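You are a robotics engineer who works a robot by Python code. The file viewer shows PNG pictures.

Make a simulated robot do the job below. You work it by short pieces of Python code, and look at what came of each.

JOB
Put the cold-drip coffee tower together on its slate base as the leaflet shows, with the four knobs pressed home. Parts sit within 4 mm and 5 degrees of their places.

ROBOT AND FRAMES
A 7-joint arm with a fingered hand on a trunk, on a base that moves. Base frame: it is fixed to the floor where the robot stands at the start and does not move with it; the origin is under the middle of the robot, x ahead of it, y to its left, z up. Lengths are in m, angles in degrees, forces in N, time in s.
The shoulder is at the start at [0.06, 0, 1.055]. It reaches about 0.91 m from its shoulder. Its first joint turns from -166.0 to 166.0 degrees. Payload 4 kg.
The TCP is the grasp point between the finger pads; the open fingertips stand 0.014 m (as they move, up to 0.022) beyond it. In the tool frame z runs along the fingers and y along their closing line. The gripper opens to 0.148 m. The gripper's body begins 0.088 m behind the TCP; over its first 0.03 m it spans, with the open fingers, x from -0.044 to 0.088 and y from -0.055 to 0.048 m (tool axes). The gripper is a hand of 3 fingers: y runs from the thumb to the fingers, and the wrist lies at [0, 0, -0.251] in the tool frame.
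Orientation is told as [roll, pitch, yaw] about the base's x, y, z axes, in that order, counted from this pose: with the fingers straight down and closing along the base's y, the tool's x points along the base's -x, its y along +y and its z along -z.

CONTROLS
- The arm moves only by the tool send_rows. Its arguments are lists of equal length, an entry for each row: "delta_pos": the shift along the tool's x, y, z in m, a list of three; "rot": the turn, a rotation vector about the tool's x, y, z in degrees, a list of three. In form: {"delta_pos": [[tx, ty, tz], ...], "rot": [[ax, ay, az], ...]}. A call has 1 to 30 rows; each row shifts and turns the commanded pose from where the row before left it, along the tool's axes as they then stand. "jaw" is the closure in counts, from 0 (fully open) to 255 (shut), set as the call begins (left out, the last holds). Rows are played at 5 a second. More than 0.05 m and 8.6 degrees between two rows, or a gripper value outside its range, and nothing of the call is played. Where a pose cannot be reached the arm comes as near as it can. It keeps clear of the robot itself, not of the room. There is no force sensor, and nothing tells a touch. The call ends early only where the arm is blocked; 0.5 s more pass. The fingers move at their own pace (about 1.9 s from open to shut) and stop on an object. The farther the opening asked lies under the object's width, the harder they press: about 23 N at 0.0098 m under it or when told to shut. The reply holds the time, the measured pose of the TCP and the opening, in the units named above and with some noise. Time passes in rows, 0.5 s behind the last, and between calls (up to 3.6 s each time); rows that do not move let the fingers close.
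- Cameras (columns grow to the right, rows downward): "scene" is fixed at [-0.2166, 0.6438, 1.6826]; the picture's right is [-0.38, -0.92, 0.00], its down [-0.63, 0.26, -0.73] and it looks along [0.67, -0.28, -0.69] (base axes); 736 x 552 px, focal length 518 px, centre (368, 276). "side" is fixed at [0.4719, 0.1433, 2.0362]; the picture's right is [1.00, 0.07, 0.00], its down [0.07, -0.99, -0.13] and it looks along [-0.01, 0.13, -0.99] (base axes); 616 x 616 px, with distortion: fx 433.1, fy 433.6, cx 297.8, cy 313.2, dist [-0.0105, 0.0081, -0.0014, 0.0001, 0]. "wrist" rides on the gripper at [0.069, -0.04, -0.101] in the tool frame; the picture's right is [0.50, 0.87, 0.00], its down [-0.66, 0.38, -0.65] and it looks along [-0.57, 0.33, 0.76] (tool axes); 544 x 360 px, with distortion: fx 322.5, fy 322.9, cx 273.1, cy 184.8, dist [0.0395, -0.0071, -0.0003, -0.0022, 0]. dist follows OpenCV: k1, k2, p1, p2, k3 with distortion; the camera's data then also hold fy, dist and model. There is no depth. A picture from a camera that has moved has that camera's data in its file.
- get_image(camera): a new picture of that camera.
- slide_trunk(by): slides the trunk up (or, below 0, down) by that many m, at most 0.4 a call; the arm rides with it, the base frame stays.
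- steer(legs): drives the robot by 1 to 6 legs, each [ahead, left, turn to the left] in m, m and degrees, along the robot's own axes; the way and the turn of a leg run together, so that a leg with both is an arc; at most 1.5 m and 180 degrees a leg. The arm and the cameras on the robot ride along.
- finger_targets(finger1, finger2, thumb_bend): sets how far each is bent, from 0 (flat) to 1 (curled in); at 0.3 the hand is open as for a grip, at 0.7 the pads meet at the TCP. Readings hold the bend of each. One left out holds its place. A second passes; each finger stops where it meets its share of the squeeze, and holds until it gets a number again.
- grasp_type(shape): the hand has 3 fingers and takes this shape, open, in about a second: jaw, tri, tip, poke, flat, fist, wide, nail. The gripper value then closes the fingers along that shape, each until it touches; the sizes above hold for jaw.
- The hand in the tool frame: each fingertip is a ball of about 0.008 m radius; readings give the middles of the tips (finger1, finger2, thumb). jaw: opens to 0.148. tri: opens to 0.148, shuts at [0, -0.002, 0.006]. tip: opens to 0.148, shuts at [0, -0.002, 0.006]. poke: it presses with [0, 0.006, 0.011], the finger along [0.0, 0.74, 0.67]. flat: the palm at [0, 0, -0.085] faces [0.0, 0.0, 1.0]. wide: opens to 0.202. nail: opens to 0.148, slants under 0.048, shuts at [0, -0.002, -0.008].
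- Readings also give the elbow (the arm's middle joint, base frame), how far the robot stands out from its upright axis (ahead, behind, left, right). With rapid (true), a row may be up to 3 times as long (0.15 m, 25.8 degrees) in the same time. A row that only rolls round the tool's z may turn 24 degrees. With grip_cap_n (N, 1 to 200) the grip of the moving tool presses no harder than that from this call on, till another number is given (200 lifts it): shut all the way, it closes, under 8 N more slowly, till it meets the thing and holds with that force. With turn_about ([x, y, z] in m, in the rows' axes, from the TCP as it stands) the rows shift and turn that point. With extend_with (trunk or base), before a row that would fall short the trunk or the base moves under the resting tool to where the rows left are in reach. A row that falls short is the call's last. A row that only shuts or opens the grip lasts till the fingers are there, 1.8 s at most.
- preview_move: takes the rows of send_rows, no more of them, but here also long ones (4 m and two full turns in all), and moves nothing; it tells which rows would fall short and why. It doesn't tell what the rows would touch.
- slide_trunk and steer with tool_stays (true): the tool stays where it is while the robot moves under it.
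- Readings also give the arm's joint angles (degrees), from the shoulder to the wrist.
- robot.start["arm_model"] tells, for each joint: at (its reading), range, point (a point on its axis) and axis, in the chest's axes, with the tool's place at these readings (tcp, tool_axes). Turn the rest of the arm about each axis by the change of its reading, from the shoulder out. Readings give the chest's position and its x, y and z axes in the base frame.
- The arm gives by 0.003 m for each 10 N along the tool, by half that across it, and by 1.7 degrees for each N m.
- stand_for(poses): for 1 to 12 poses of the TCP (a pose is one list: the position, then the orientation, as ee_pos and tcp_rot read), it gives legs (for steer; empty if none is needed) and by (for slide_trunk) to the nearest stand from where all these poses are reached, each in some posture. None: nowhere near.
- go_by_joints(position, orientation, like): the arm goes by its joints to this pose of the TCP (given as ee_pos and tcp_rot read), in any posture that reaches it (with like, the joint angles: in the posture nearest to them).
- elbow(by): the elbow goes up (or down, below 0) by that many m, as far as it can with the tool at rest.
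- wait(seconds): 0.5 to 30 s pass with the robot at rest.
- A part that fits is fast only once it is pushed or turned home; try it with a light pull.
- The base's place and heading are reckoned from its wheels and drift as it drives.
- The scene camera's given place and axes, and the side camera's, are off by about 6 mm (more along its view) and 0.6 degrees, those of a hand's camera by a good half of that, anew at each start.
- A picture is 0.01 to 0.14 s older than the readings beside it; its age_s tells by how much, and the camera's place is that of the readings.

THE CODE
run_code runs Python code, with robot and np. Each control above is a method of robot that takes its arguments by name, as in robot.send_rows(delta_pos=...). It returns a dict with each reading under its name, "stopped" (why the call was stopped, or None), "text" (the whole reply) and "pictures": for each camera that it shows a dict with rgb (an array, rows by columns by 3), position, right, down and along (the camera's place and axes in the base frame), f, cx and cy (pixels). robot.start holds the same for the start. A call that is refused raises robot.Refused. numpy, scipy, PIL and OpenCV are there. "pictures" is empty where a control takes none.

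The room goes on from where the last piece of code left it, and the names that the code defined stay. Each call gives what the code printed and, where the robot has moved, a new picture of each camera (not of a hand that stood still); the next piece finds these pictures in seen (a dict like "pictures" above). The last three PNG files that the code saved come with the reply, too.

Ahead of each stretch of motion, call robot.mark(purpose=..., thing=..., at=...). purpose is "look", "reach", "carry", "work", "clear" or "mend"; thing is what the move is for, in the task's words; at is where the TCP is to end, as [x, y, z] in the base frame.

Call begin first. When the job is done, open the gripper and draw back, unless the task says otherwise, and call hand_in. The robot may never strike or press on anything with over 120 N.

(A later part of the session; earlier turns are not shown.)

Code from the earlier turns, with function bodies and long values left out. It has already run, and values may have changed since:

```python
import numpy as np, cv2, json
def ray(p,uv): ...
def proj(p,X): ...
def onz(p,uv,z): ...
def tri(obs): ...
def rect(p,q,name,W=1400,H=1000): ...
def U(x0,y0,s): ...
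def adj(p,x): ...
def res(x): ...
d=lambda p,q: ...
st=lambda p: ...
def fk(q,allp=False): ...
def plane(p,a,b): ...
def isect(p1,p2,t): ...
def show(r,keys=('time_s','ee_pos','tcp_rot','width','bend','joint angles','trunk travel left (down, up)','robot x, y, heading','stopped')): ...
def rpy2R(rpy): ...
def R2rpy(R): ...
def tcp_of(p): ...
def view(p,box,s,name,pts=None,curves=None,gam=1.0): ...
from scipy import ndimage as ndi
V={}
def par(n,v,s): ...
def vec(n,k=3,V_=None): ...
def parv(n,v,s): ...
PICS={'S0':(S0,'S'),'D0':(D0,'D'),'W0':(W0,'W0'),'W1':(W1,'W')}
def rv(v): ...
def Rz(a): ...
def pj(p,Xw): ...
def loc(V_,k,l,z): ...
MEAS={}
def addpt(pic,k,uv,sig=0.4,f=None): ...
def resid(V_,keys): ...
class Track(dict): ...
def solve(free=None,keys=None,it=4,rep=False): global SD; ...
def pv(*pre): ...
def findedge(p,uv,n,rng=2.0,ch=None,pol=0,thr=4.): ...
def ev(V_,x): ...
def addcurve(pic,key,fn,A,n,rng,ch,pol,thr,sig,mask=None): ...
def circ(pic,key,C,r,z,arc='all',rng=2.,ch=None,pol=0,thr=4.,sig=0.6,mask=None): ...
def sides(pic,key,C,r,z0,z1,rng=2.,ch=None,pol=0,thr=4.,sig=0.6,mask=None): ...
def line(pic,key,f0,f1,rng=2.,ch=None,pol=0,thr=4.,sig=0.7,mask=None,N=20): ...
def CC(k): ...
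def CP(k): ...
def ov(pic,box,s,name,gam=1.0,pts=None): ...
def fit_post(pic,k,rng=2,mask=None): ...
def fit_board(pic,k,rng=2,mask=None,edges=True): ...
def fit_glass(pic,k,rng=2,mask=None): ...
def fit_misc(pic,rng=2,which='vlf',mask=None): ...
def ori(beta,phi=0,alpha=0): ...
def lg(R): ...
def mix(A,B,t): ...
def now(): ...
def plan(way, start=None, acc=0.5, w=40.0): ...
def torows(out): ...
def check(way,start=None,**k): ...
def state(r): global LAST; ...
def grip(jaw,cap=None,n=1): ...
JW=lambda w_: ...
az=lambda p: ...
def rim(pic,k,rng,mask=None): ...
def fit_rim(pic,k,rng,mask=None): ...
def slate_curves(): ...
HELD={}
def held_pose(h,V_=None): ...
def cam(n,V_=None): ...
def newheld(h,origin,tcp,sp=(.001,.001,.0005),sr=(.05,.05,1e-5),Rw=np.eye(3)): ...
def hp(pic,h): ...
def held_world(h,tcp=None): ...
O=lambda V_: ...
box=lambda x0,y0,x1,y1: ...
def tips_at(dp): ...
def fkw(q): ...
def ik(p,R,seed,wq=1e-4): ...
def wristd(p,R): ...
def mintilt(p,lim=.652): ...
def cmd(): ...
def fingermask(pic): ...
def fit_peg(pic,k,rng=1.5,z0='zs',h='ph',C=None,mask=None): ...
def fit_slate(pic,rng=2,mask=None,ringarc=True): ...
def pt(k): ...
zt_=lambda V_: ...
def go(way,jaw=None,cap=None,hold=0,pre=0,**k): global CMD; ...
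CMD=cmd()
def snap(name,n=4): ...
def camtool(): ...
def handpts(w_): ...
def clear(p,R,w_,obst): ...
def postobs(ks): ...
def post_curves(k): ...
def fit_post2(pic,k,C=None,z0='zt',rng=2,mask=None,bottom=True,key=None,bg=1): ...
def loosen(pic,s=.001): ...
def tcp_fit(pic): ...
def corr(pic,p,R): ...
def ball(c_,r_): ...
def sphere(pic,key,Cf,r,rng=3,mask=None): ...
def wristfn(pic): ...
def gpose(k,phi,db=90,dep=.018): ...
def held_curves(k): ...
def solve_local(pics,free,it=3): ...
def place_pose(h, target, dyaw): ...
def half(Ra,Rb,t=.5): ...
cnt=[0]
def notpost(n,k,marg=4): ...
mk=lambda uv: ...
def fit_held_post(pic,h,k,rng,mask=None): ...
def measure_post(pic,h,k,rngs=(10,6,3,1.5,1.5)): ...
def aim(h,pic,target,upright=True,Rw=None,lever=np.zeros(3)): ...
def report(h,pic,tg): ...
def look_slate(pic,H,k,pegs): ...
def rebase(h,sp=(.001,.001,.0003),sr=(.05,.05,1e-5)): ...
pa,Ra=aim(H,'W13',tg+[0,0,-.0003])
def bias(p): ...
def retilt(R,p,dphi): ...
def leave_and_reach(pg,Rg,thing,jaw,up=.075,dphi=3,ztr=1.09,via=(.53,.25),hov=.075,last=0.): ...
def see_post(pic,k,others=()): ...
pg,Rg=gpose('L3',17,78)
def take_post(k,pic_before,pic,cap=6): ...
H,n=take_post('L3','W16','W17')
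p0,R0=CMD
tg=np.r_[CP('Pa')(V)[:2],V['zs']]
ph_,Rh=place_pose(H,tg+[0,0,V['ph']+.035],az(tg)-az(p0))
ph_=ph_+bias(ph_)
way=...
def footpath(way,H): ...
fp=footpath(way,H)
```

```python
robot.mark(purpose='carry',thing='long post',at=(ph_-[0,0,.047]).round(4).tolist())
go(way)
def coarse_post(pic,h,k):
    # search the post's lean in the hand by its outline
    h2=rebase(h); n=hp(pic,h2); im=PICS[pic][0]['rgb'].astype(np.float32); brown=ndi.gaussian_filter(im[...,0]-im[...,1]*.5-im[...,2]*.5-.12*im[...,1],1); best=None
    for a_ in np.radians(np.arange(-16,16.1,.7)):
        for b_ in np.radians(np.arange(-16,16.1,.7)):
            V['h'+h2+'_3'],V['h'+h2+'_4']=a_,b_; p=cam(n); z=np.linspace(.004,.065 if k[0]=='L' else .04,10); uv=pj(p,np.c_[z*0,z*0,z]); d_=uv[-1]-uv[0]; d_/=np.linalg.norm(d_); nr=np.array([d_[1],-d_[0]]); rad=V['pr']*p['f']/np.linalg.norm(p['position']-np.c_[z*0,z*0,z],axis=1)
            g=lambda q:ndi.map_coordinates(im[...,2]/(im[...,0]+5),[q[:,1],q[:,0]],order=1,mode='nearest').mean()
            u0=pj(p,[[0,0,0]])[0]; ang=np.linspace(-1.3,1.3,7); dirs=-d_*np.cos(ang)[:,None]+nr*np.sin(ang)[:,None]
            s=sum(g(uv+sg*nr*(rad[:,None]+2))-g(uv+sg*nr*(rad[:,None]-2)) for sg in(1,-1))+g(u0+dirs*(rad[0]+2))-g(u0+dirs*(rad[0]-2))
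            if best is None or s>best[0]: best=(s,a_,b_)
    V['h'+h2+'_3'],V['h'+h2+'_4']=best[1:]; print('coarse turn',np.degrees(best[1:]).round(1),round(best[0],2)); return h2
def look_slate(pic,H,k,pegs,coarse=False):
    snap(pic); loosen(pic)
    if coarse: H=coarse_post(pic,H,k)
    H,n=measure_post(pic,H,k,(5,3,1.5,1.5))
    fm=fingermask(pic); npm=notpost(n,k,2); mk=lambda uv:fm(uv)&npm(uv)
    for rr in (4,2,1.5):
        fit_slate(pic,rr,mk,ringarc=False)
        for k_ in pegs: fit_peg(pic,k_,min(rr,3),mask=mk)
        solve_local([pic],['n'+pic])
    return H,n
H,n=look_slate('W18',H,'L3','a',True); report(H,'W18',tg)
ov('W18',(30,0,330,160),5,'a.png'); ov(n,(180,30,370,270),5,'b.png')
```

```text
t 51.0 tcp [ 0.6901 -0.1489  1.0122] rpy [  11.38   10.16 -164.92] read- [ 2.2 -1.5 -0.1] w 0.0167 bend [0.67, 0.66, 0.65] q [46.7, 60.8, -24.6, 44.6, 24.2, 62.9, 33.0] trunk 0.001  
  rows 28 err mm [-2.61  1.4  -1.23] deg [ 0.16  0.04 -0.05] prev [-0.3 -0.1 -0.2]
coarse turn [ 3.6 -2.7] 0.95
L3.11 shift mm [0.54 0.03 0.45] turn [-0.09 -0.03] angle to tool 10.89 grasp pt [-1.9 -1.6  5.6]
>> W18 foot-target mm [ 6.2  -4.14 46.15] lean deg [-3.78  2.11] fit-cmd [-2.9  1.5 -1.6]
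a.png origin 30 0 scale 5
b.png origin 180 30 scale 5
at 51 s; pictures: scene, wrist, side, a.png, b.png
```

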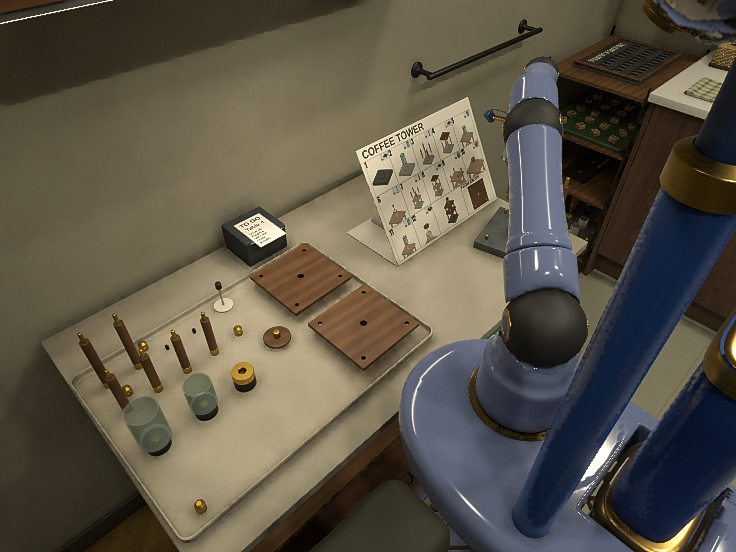

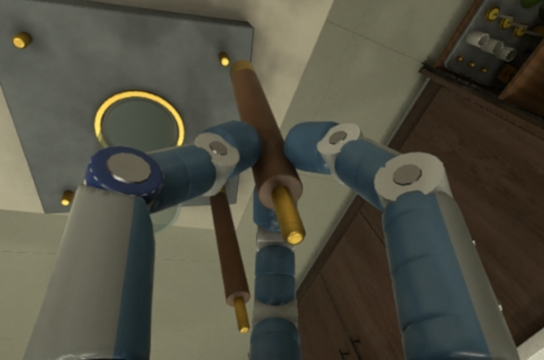

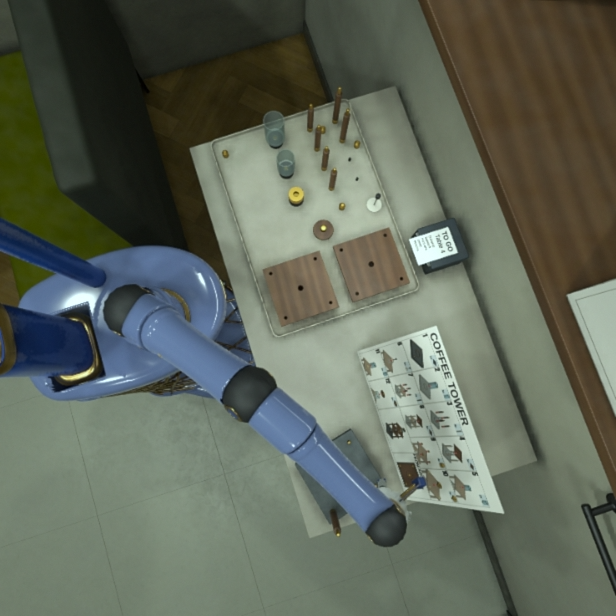

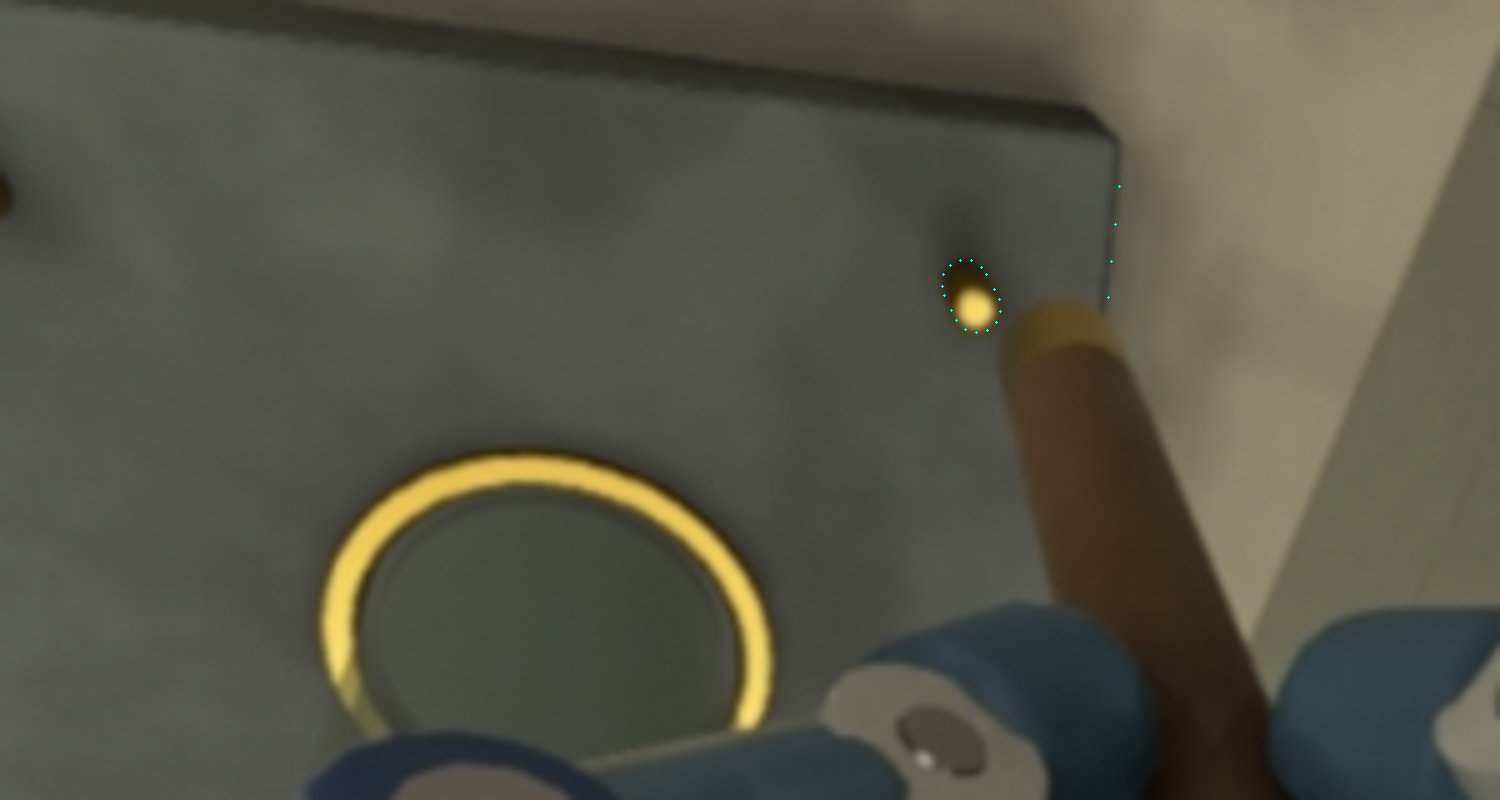

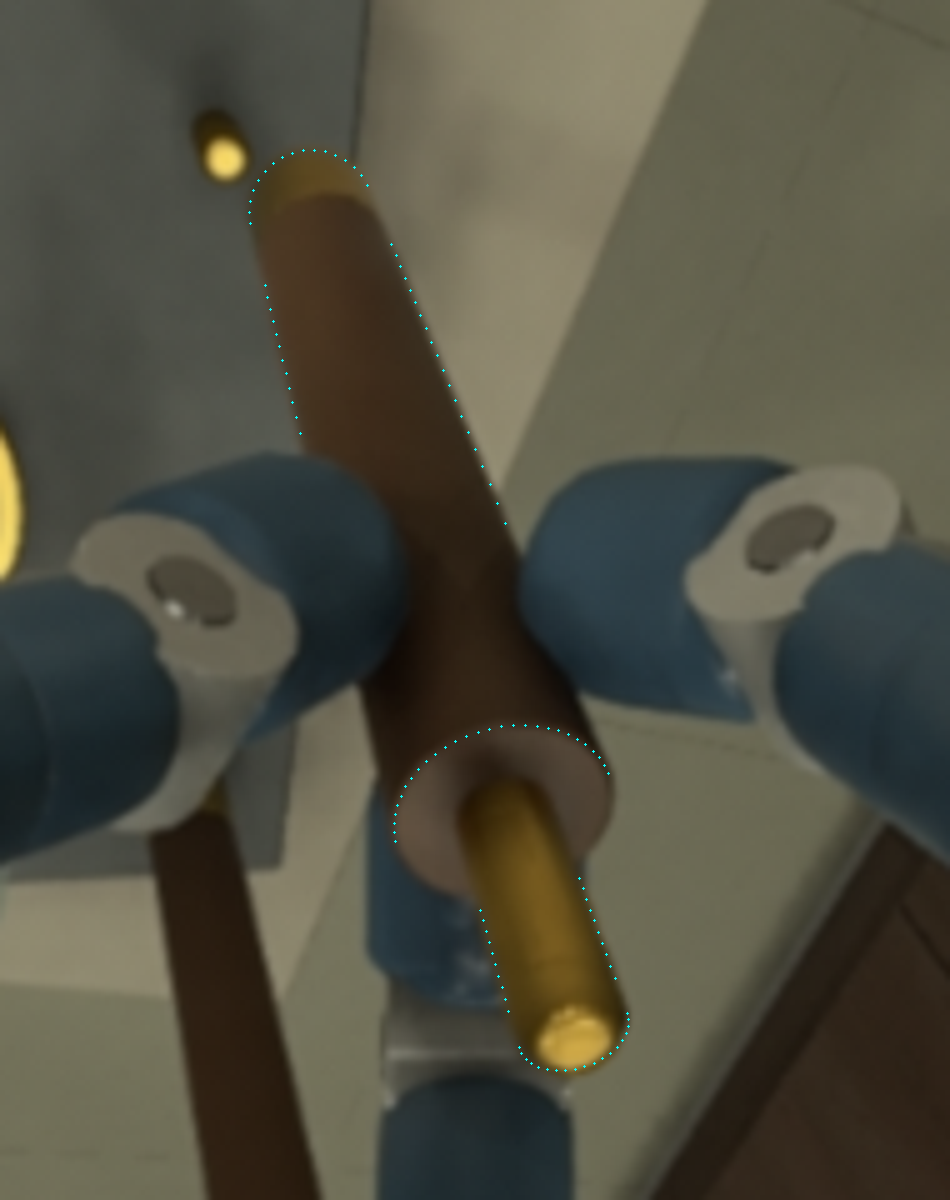

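```python
def look_slate(pic,H,k,pegs,coarse=False,ringarc=True,new=True,glob=False):
    if new:
        snap(pic); loosen(pic)
        if coarse: H=coarse_post(pic,H,k)
        H,n=measure_post(pic,H,k,(5,3,1.5,1.5))
    n=pic+'@'+H; fm=fingermask(pic); npm=notpost(n,k,2); mk=lambda uv:fm(uv)&npm(uv)
    for rr in (4,2,1.5):
        fit_slate(pic,rr,mk,ringarc=ringarc)
        for k_ in pegs: fit_peg(pic,k_,min(rr,3),mask=mk)
        solve_local([pic],['n'+pic])
    if glob: solve(it=2,keys=[k_ for k_ in MEAS if '@' not in k_[0]])
    return H,n
H,n=look_slate('W18',H,'L3','abc',new=False,glob=True); tg=np.r_[CP('Pa')(V)[:2],V['zs']]; report(H,'W18',tg); pv('P_','hs','zs','cW')
pa,Ra=aim(H,'W18',tg+[0,0,V['ph']+.005]); print(wristd(pa+[0,0,.012],Ra))
go([(pa+[0,0,.012],Ra,.008,.08),(pa,Ra,0,.05)])
H,n=look_slate('W19',H,'L3','bc'); report(H,'W19',tg)
ov('W19',(0,0,330,230),4,'a.png'); ov(n,(180,30,370,270),5,'b.png')
```

```text
>> W18 foot-target mm [ 6.14 -3.98 46.76] lean deg [-3.79  2.1 ] fit-cmd [-2.8  1.5 -1.7]
P_ 0=0.5996(0.3) 1=-0.1344(0.3) 2=0.6149(1.0)
hs =0.0660(0.1)
zs =0.8440(0.7)
cW 0=-0.0014(0.3) 1=-0.0012(0.4) 2=-0.0048(0.4) 3=-0.0021(0.5) 4=-0.0038(0.7) 5=0.0046(0.7)
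0.6567380697775469
t 52.3 tcp [ 0.6928 -0.1502  0.9818] rpy [   8.4     6.8  -165.37] read- [ 1.6 -0.8  1.1] w 0.0168 bend [0.67, 0.66, 0.65] q [49.2, 69.4, -24.4, 31.2, 23.6, 71.1, 36.0] trunk 0.001  
  rows 4 err mm [-1.97  0.59 -1.68] deg [ 0.04  0.26 -0.06] prev [-0.3 -0.1 -0.1]
L3.12 shift mm [-0.23  0.07  0.31] turn [ 0.29 -0.41] angle to tool 10.4 grasp pt [-1.8 -1.8  5.7]
>> W19 foot-target mm [ 1.36 -0.84 16.9 ] lean deg [-0.13  0.47] fit-cmd [-1.9  1.5 -1.2]
a.png origin 0 0 scale 4
b.png origin 180 30 scale 5
at 52 s; pictures: scene, wrist, side, a.png, b.png
```

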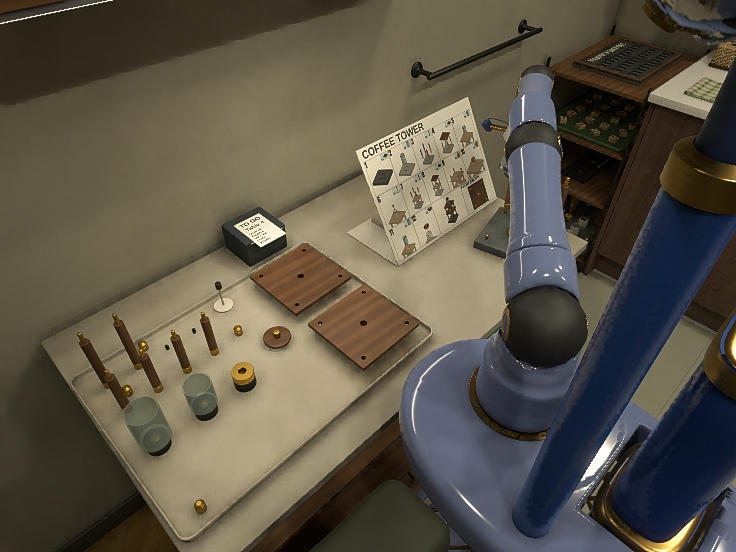

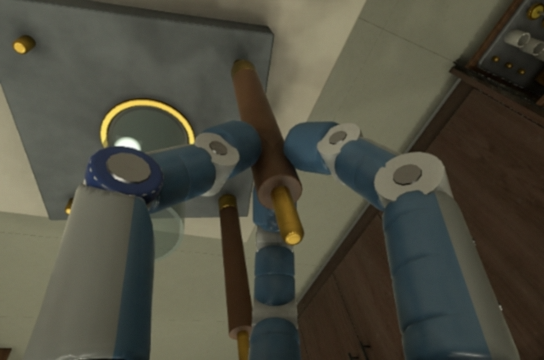

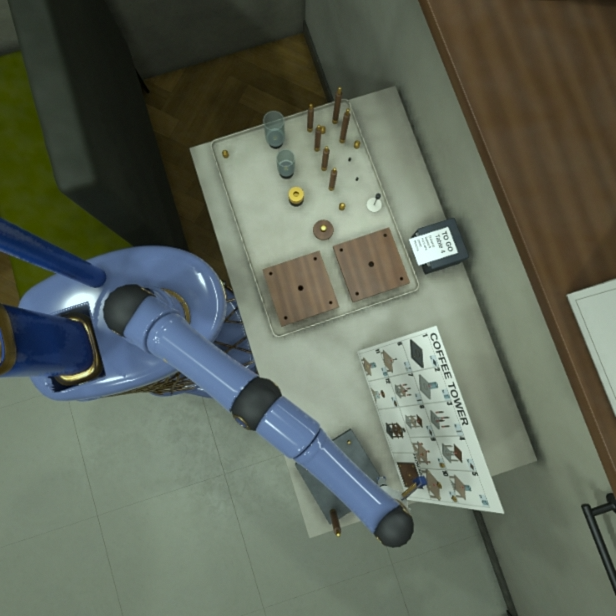

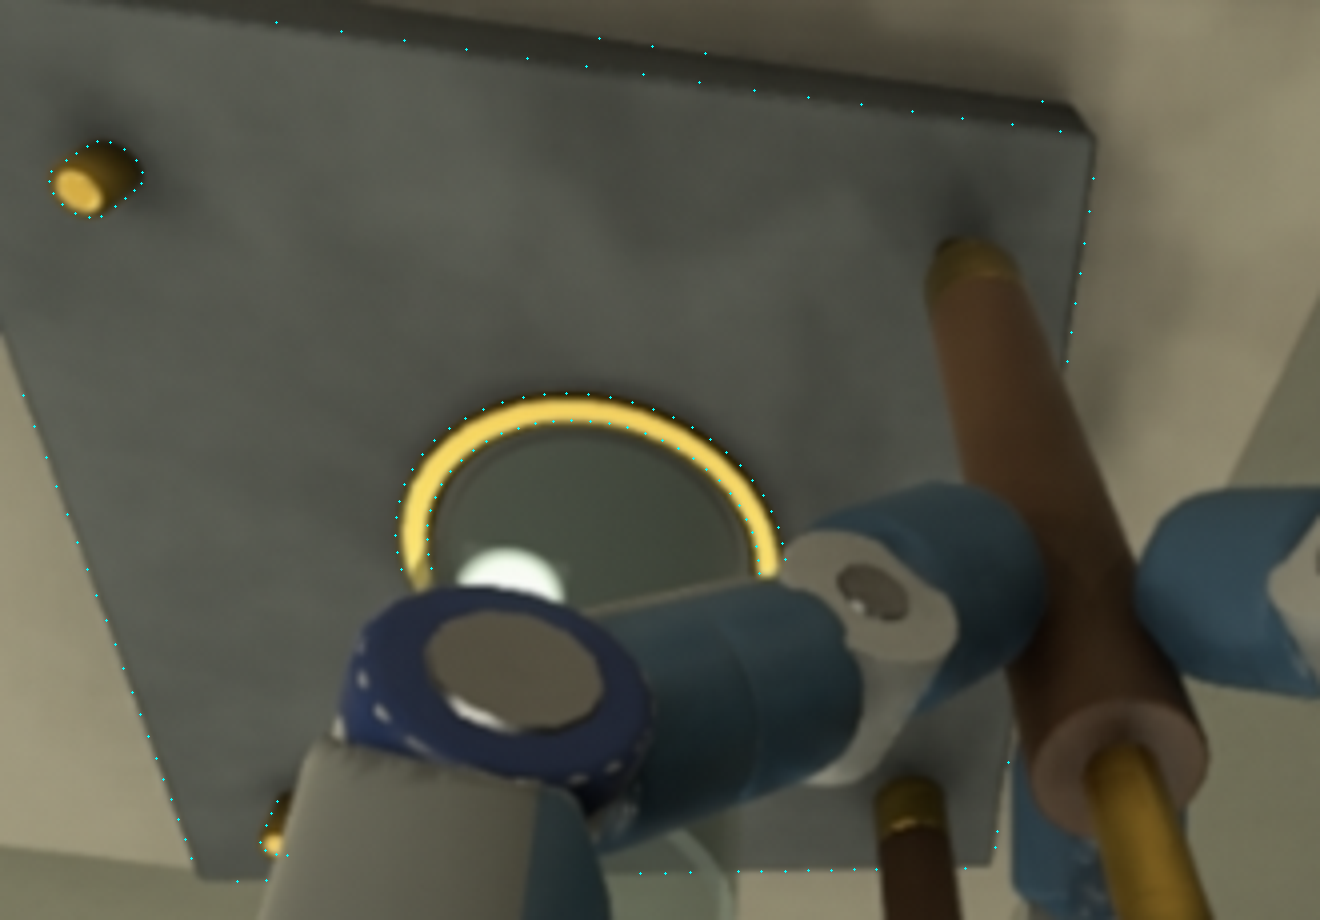

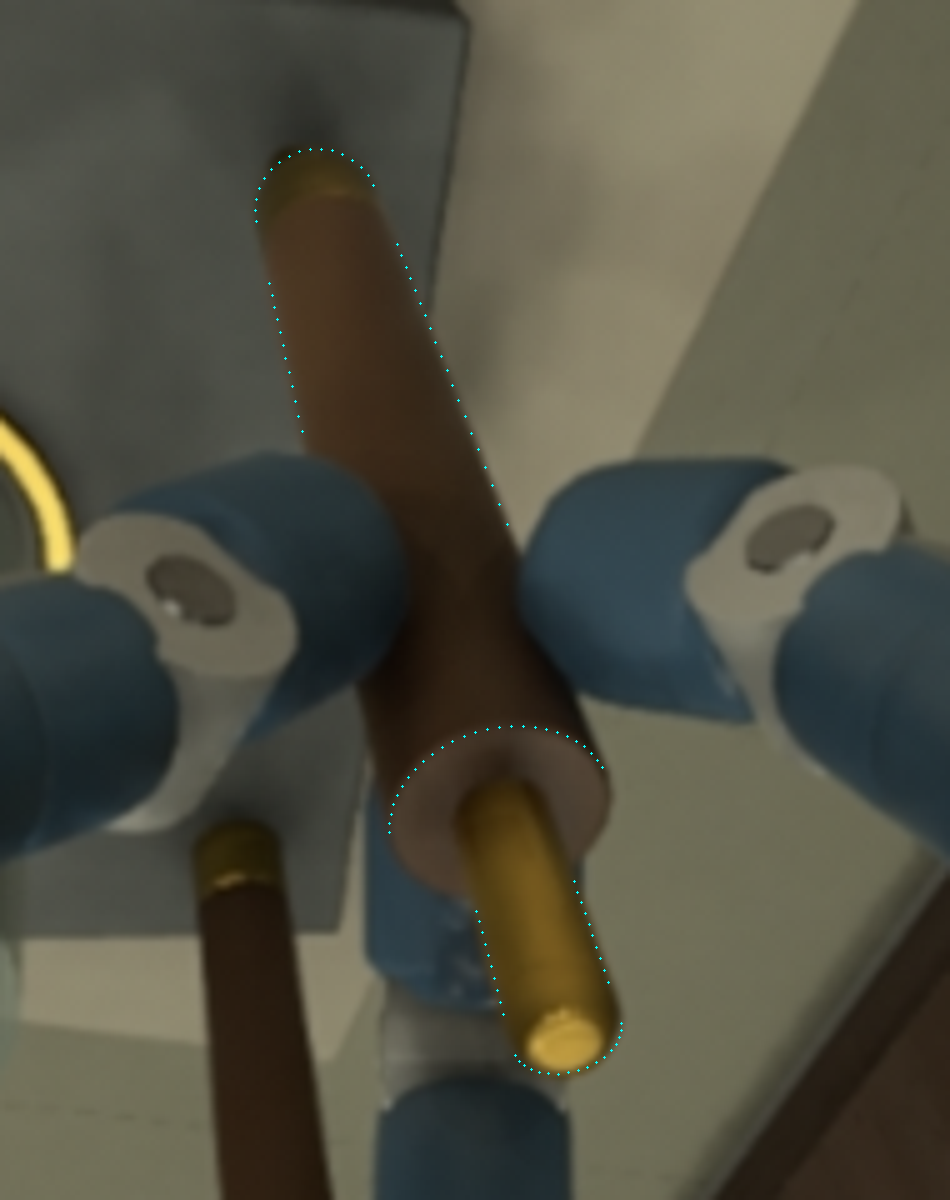

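```python
def outward(p): a=np.radians(az(p)); return np.array([np.cos(a),np.sin(a),0])
def insert(H,pic,tg,hpeg,lead=0.,extra=.0003,v=.035):
    pa,Ra=aim(H,pic,tg-outward(tg)*lead-[0,0,extra],upright=False)
    return go([(pa+[0,0,hpeg+.0035],Ra,.0015,v),(pa,Ra,0,v)])
insert(H,'W19',tg,V['ph'],.0005)
H,n=look_slate('W20',H,'L3','b'); report(H,'W20',tg)
ov('W20',(0,0,330,230),4,'a.png'); ov(n,(180,30,370,270),5,'b.png')
```

```text
t 53.4 tcp [ 0.6916 -0.1483  0.9664] rpy [   8.48    6.97 -165.26] read- [ 1.1 -0.9  0.2] w 0.0166 bend [0.67, 0.66, 0.65] q [48.6, 69.3, -24.1, 34.4, 23.7, 68.1, 35.3] trunk 0.001  
  rows 3 err mm [-1.36  1.44  0.02] deg [-0.    0.07  0.03] prev [-0.2 -0.4 -0.1]
L3.13 shift mm [ 0.13 -0.19  0.45] turn [-0.17  0.03] angle to tool 10.54 grasp pt [-2.  -1.6  5.6]
>> W20 foot-target mm [-0.02  0.3   1.82] lean deg [-0.14  0.52] fit-cmd [-1.3  1.7  0.8]
a.png origin 0 0 scale 4
b.png origin 180 30 scale 5
at 53 s; pictures: scene, wrist, side, a.png, b.png
```

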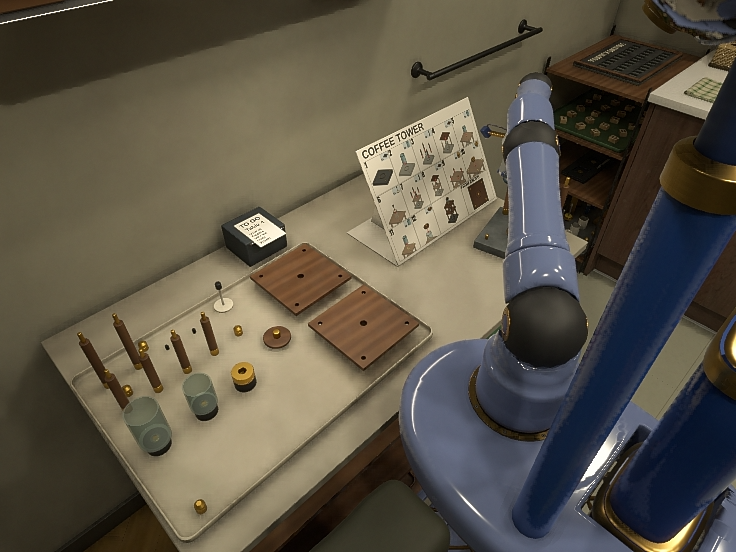

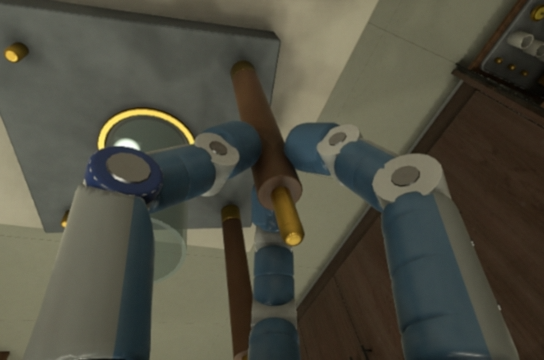

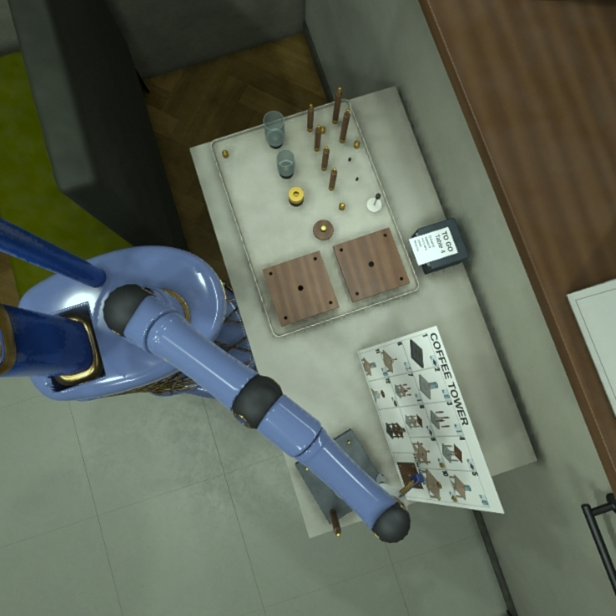

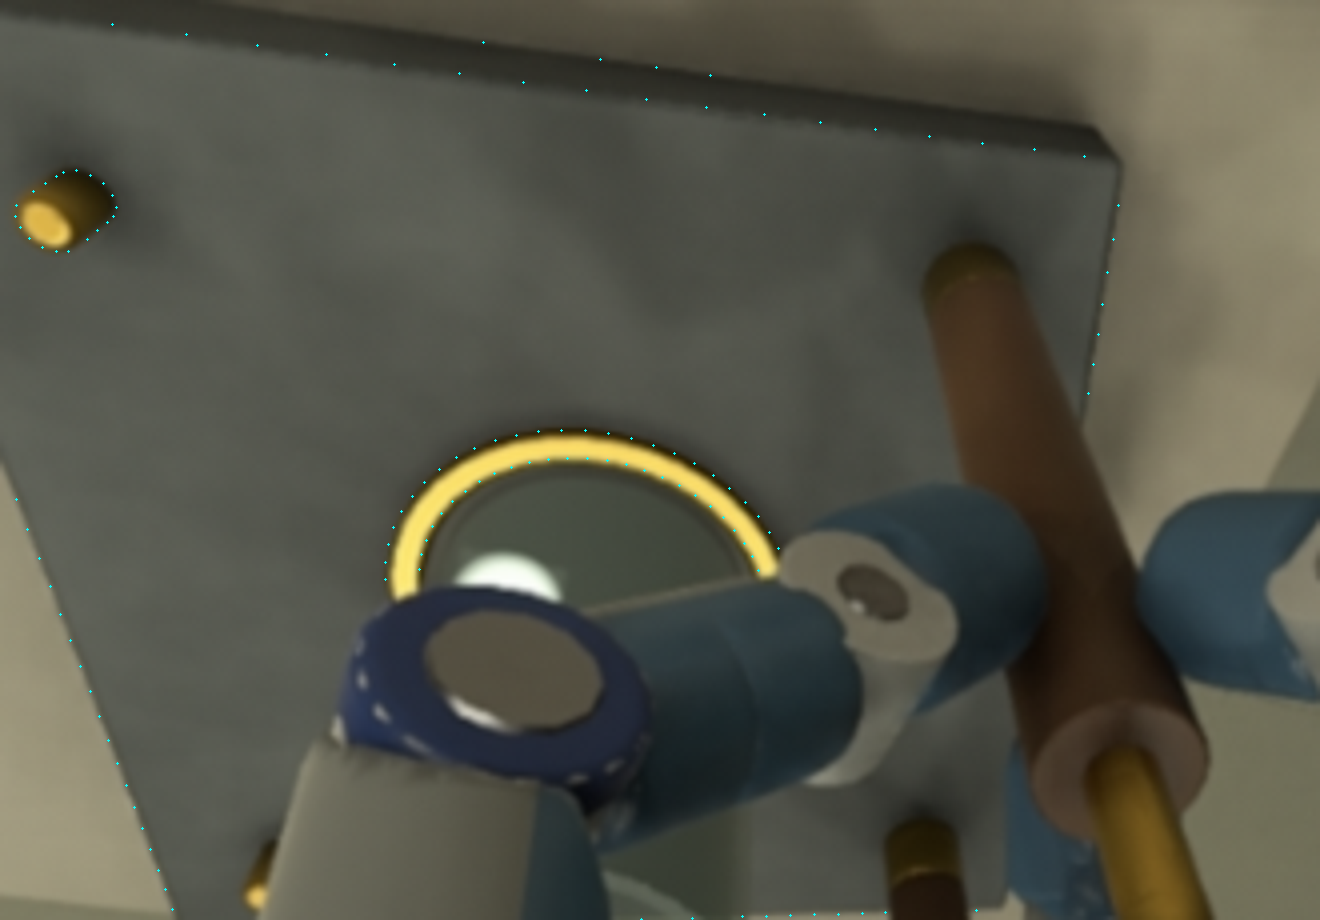

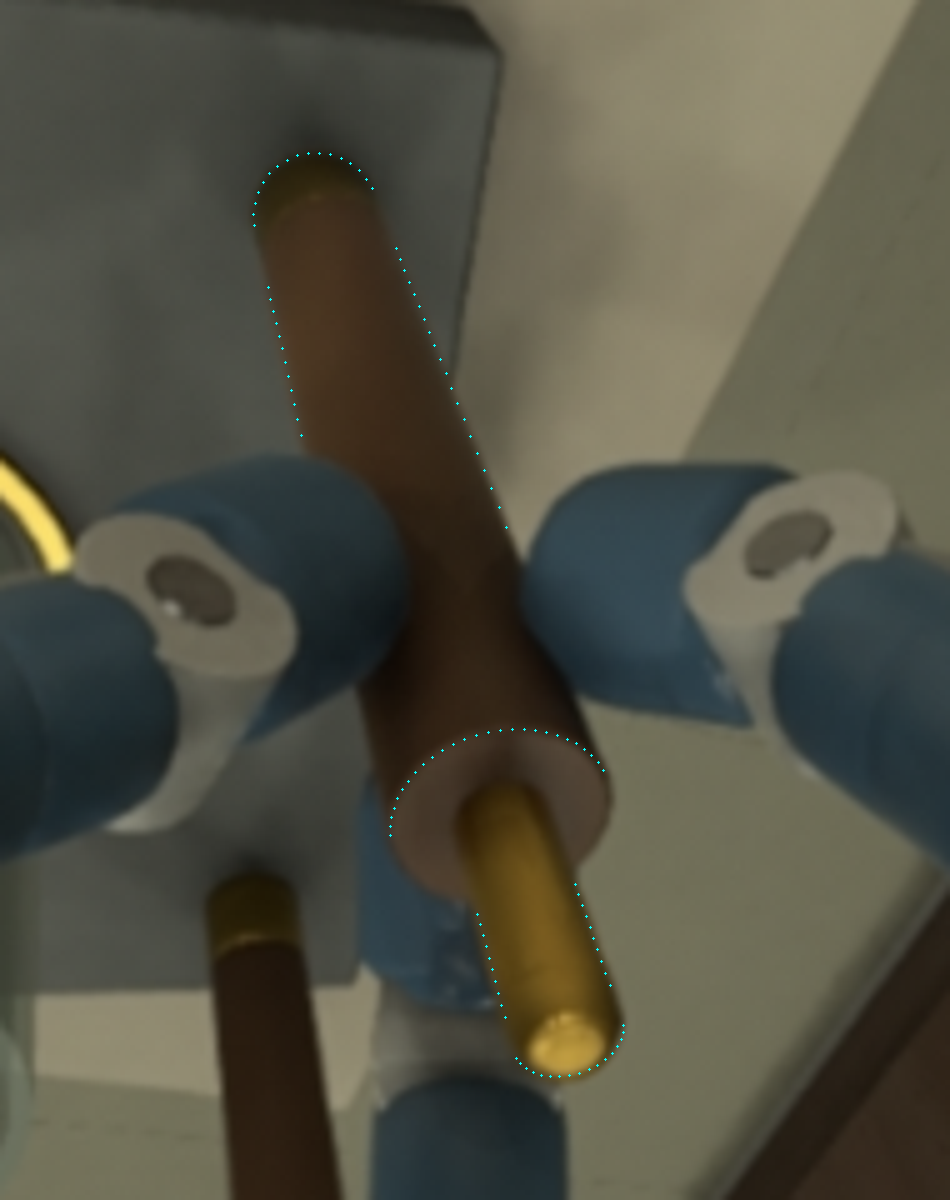

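```python
def go(way,jaw=None,cap=None,hold=0,pre=0,**k):
    global CMD
    out=plan(way,CMD,**k)
    if len(out)>31:
        for acc in (.6,.75,.9,1.2):
            out=plan(way,CMD,acc=acc,**{a:b for a,b in k.items() if a!='acc'})
            if len(out)<=31: break
    out=[out[0]]*pre+out+[out[-1]]*hold; dp,dr=torows(out); kw={}
    if jaw is not None: kw['jaw']=int(jaw)
    if cap is not None: kw['grip_cap_n']=cap
    if len(dp)>30:   # long way: play it in longer rows
        m_=np.linspace(0,len(out)-1,31); out=[mix(out[int(min(x,len(out)-2))],out[int(min(x,len(out)-2))+1],x-int(min(x,len(out)-2))) for x in m_]; dp,dr=torows(out)
        if max(np.linalg.norm(dp,axis=1))>.0499 or max(np.linalg.norm(dr,axis=1))>8.5: kw['rapid']=True; print('  longest row',max(np.linalg.norm(dp,axis=1)))
    t=robot.preview_move(delta_pos=dp,rot=dr)['text']
    assert t.startswith('every row is in reach'),t
    r=robot.send_rows(delta_pos=dp,rot=dr,**kw); p,R=state(r); CMD=out[-1]
    c_=cmd()
    if np.linalg.norm(c_[0]-CMD[0])>.002 or np.linalg.norm(lg(c_[1]@CMD[1].T))>.002: print('  CMD resync',(c_[0]-CMD[0])*1000,np.degrees(lg(c_[1]@CMD[1].T))); CMD=c_
    print('  rows',len(dp),'err mm',((p-out[-1][0])*1000).round(2),'deg',np.degrees(lg(R@out[-1][1].T)).round(2)); return r
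def bias(p): return outward(p)*.0022+[0,0,.001]
robot.mark(purpose='clear',thing='long post',at=(CMD[0]+[0,0,.08]).round(4).tolist())
grip(JW(.042))
snap('W21');loosen('W21')
pg,Rg=gpose('L2',21,66); print(sorted(clear(pg,Rg,.042,postobs(['L1','S4','S3','S2','S1'])).items(),key=lambda x:x[1])[:3])
leave_and_reach(pg,Rg,'long post',None,dphi=6,via=(.57,.25))
see_post('W22','L2')
pg,Rg=gpose('L2',21,66); print((tcp_fit('W22')[0]-pg)*1000,(tcp_fit('W22')[0]-CMD[0])*1000); pv('cW','Lh','th','zt','nW22')
ov('W22',(100,0,450,300),4,'a.png')
```

```text
t 55.0 tcp [ 0.6904 -0.149   0.9648] rpy [   8.39    6.89 -165.39] read- [ 3.2 -1.5  1.3] w 0.0422 bend [0.59, 0.59, 0.58] q [48.7, 69.4, -24.1, 34.3, 23.8, 68.1, 35.3] trunk 0.001  
  tips [[0.0246, 0.0138, 0.0066], [-0.0256, 0.0139, 0.006], [-0.0002, -0.0291, 0.0049]]
[('S2t', 14.0), ('S2', 28.9), ('L1', 34.3)]
t 61.4 tcp [0.5471 0.827  0.9442] rpy [ 12.9   16.84 -88.55] read- [1.5 0.  0.8] w 0.0416 bend [0.59, 0.59, 0.59] q [-31.4, 67.6, 0.6, 41.0, -0.9, 50.2, 54.4] trunk 0.001  
  rows 30 err mm [-1.59 -0.63 -1.01] deg [-0.01 -0.18 -0.08]
[-0.2853  0.285  -0.107 ] [-1.6326 -1.3883 -0.857 ]
cW 0=-0.0014(0.2) 1=-0.0010(0.2) 2=-0.0052(0.3) 3=-0.0021(0.5) 4=-0.0041(0.6) 5=0.0046(0.6)
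Lh =0.1330(0.3)
th =0.0241(0.1)
zt =0.8242(0.3)
nW22 =-0.0017(0.4) 0=-0.0001(0.6) 1=-0.0008(0.5) 2=0.0002(0.3) 3=0.0005(0.5) 4=-0.0003(0.6) 5=-0.0000(0.6)
a.png origin 100 0 scale 4
at 61 s; pictures: scene, wrist, side, a.png
```

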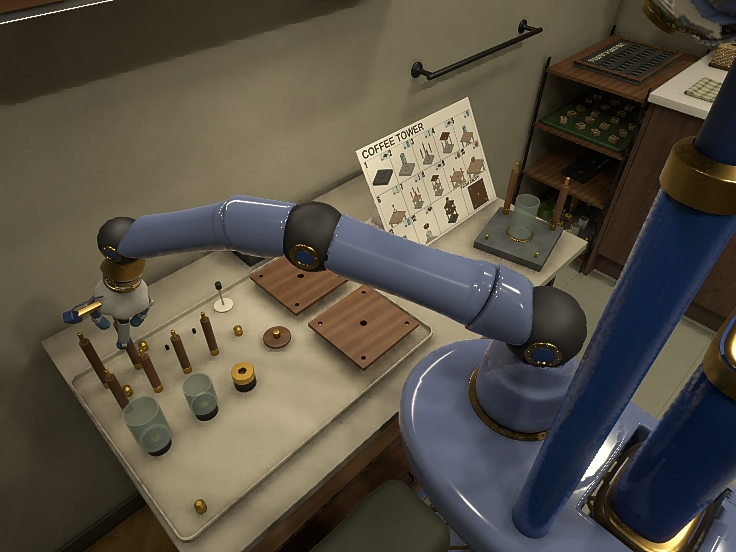

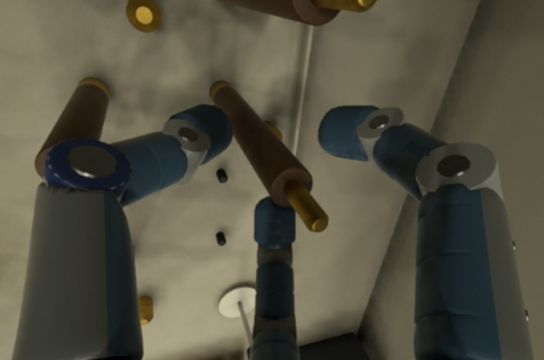

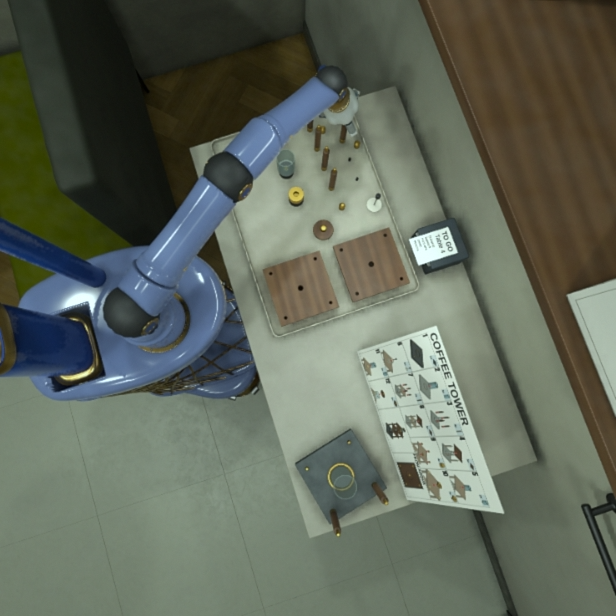

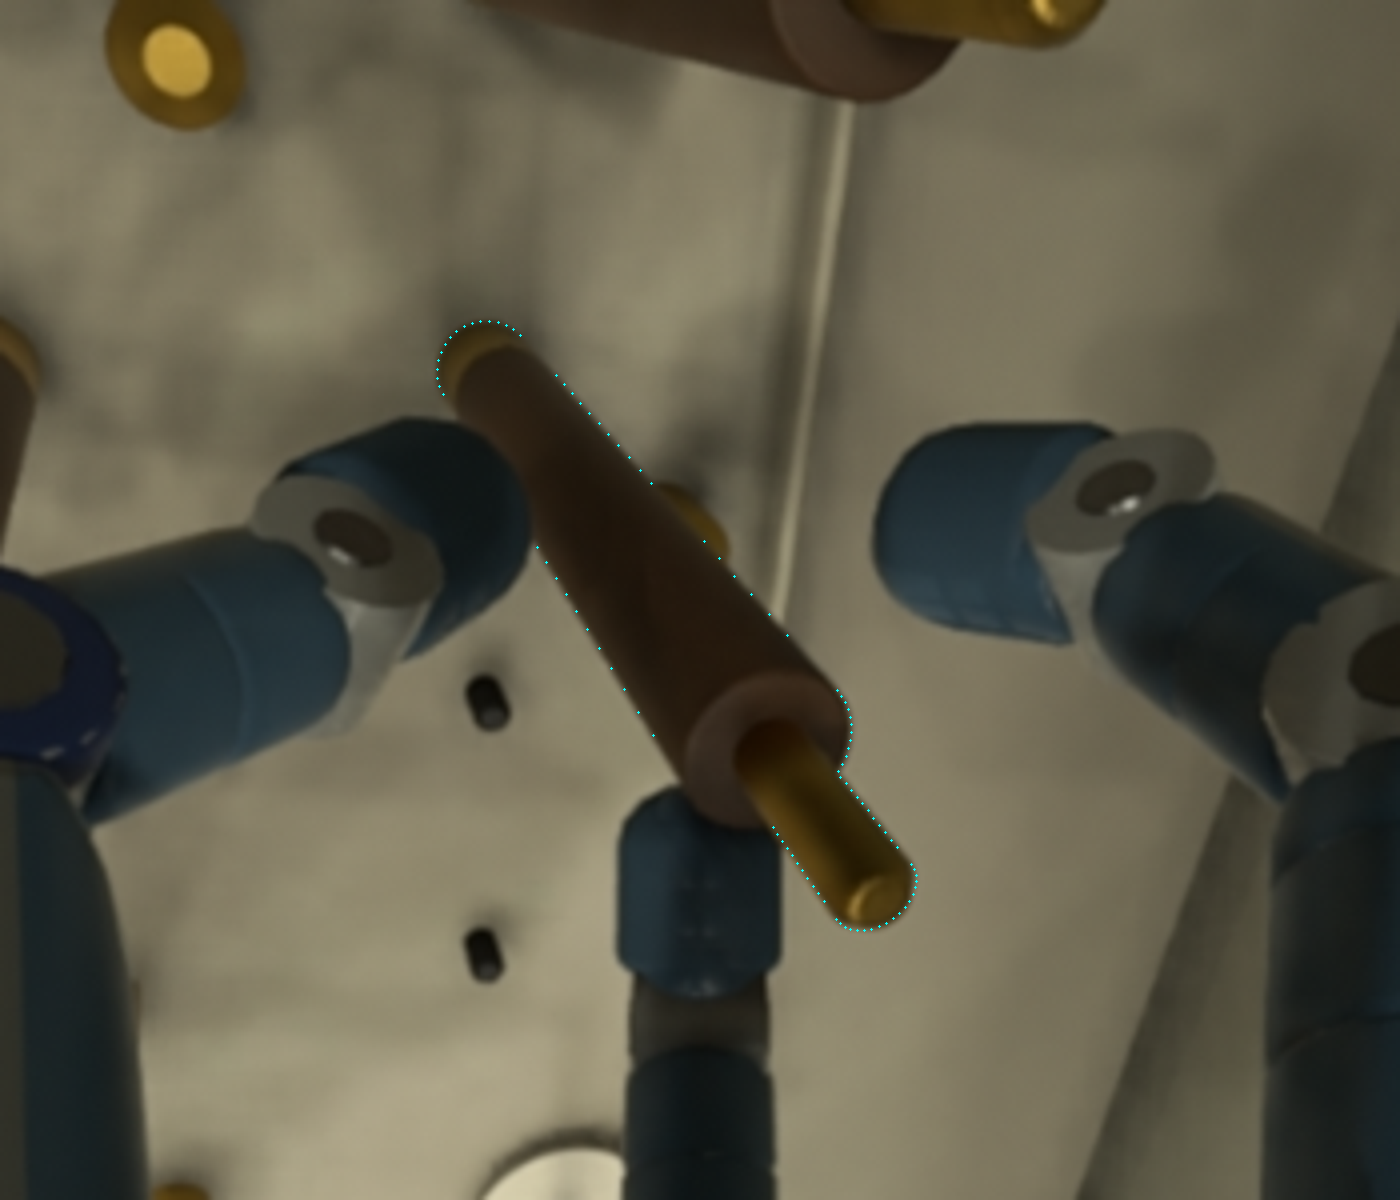

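```python
def crept(h,frac):
    h2=rebase(h); po,Ro=held_pose(h2); a_=Ro.T@np.array([0,0,-1.]); ax=np.cross([0,0,1],a_); th=np.arcsin(np.linalg.norm(ax))*frac; x=ax/np.linalg.norm(ax)*th
    V['h'+h2+'_3'],V['h'+h2+'_4']=x[:2]; return h2
def carry_post(H,tg,hpeg,thing,lift=.14,ztr=1.11,via=(.55,.25),zend=1.07,frac=.3,dy=0.,run=True,hov=.035):
    p0,R0=CMD; Hc=crept(H,frac); ph_,Rh=place_pose(Hc,tg+[0,0,hpeg+hov],az(tg)-az(p0)+dy); ph_=ph_+bias(ph_)*(1 if wristd(ph_,Rh)>.6 else .5)
    way=[(p0+[0,0,lift],R0,.05,.15),([*via,ztr],half(R0,Rh),.2,.24),([ph_[0]-.003,ph_[1]+.005,zend],Rh,min(.05,zend-ph_[2]),.24),(ph_,Rh,0,.12)]
    out=plan(way,CMD); print('max reach',max(wristd(*o) for o in out).round(4),'rows',len(out)-1)
    if not run: print(footpath(way,Hc).round(3).tolist()); return Hc
    robot.mark(purpose='carry',thing=thing,at=(ph_-[0,0,hpeg+hov]).round(4).tolist()); go(way); return Hc
H,n=take_post('L2','W22','W23'); ov(n,(180,30,370,270),4,'c.png')
tg=np.r_[CP('Pb')(V)[:2],V['zs']]
H=carry_post(H,tg,V['ph'],'long post',lift=.15,via=(.56,.3),dy=12)
H,n=look_slate('W24',H,'L2','bc',True,glob=True); tg=np.r_[CP('Pb')(V)[:2],V['zs']]; report(H,'W24',tg)
ov('W24',(0,0,544,260),2.6,'a.png'); ov(n,(180,30,370,270),5,'b.png')
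```

```text
t 62.9 tcp [0.5471 0.8267 0.9442] rpy [ 12.86  16.79 -88.56] read- [ 1.4 -0.   0.7] w 0.0136 bend [0.66, 0.65, 0.67] q [-31.4, 67.6, 0.6, 41.0, -0.9, 50.3, 54.4] trunk 0.001  
  tips [[0.0129, 0.0068, 0.0065], [-0.0149, 0.0089, 0.0053], [0.0001, -0.0123, 0.0054]]
L2.14 shift mm [ 2.08 -1.07  0.21] turn [0.94 0.81] angle to tool 20.9 grasp pt [-1.   2.1  6. ]
c.png origin 180 30 scale 4
max reach 0.6563 rows 26
t 68.6 tcp [ 0.6148 -0.0389  1.0116] rpy [   9.36   11.36 -159.9 ] read- [1.6 0.4 0.2] w 0.0131 bend [0.66, 0.65, 0.68] q [35.0, 37.3, -24.2, 89.4, 25.3, 43.7, 23.4] trunk 0.001  
  rows 26 err mm [-0.11  0.3  -0.2 ] deg [ 0.17 -0.11  0.21]
coarse turn [ 1.5 -1.3] 0.86
L2.17 shift mm [0.72 0.14 0.07] turn [-0.33 -0.12] angle to tool 12.83 grasp pt [-0.9  2.8  6.1]
>> W24 foot-target mm [ 4.57 -1.52 47.34] lean deg [-1.69  0.77] fit-cmd [-0.2  1.  -0.6]
a.png origin 0 0 scale 2.6
b.png origin 180 30 scale 5
at 69 s; pictures: scene, wrist, side, c.png, a.png, b.png
```

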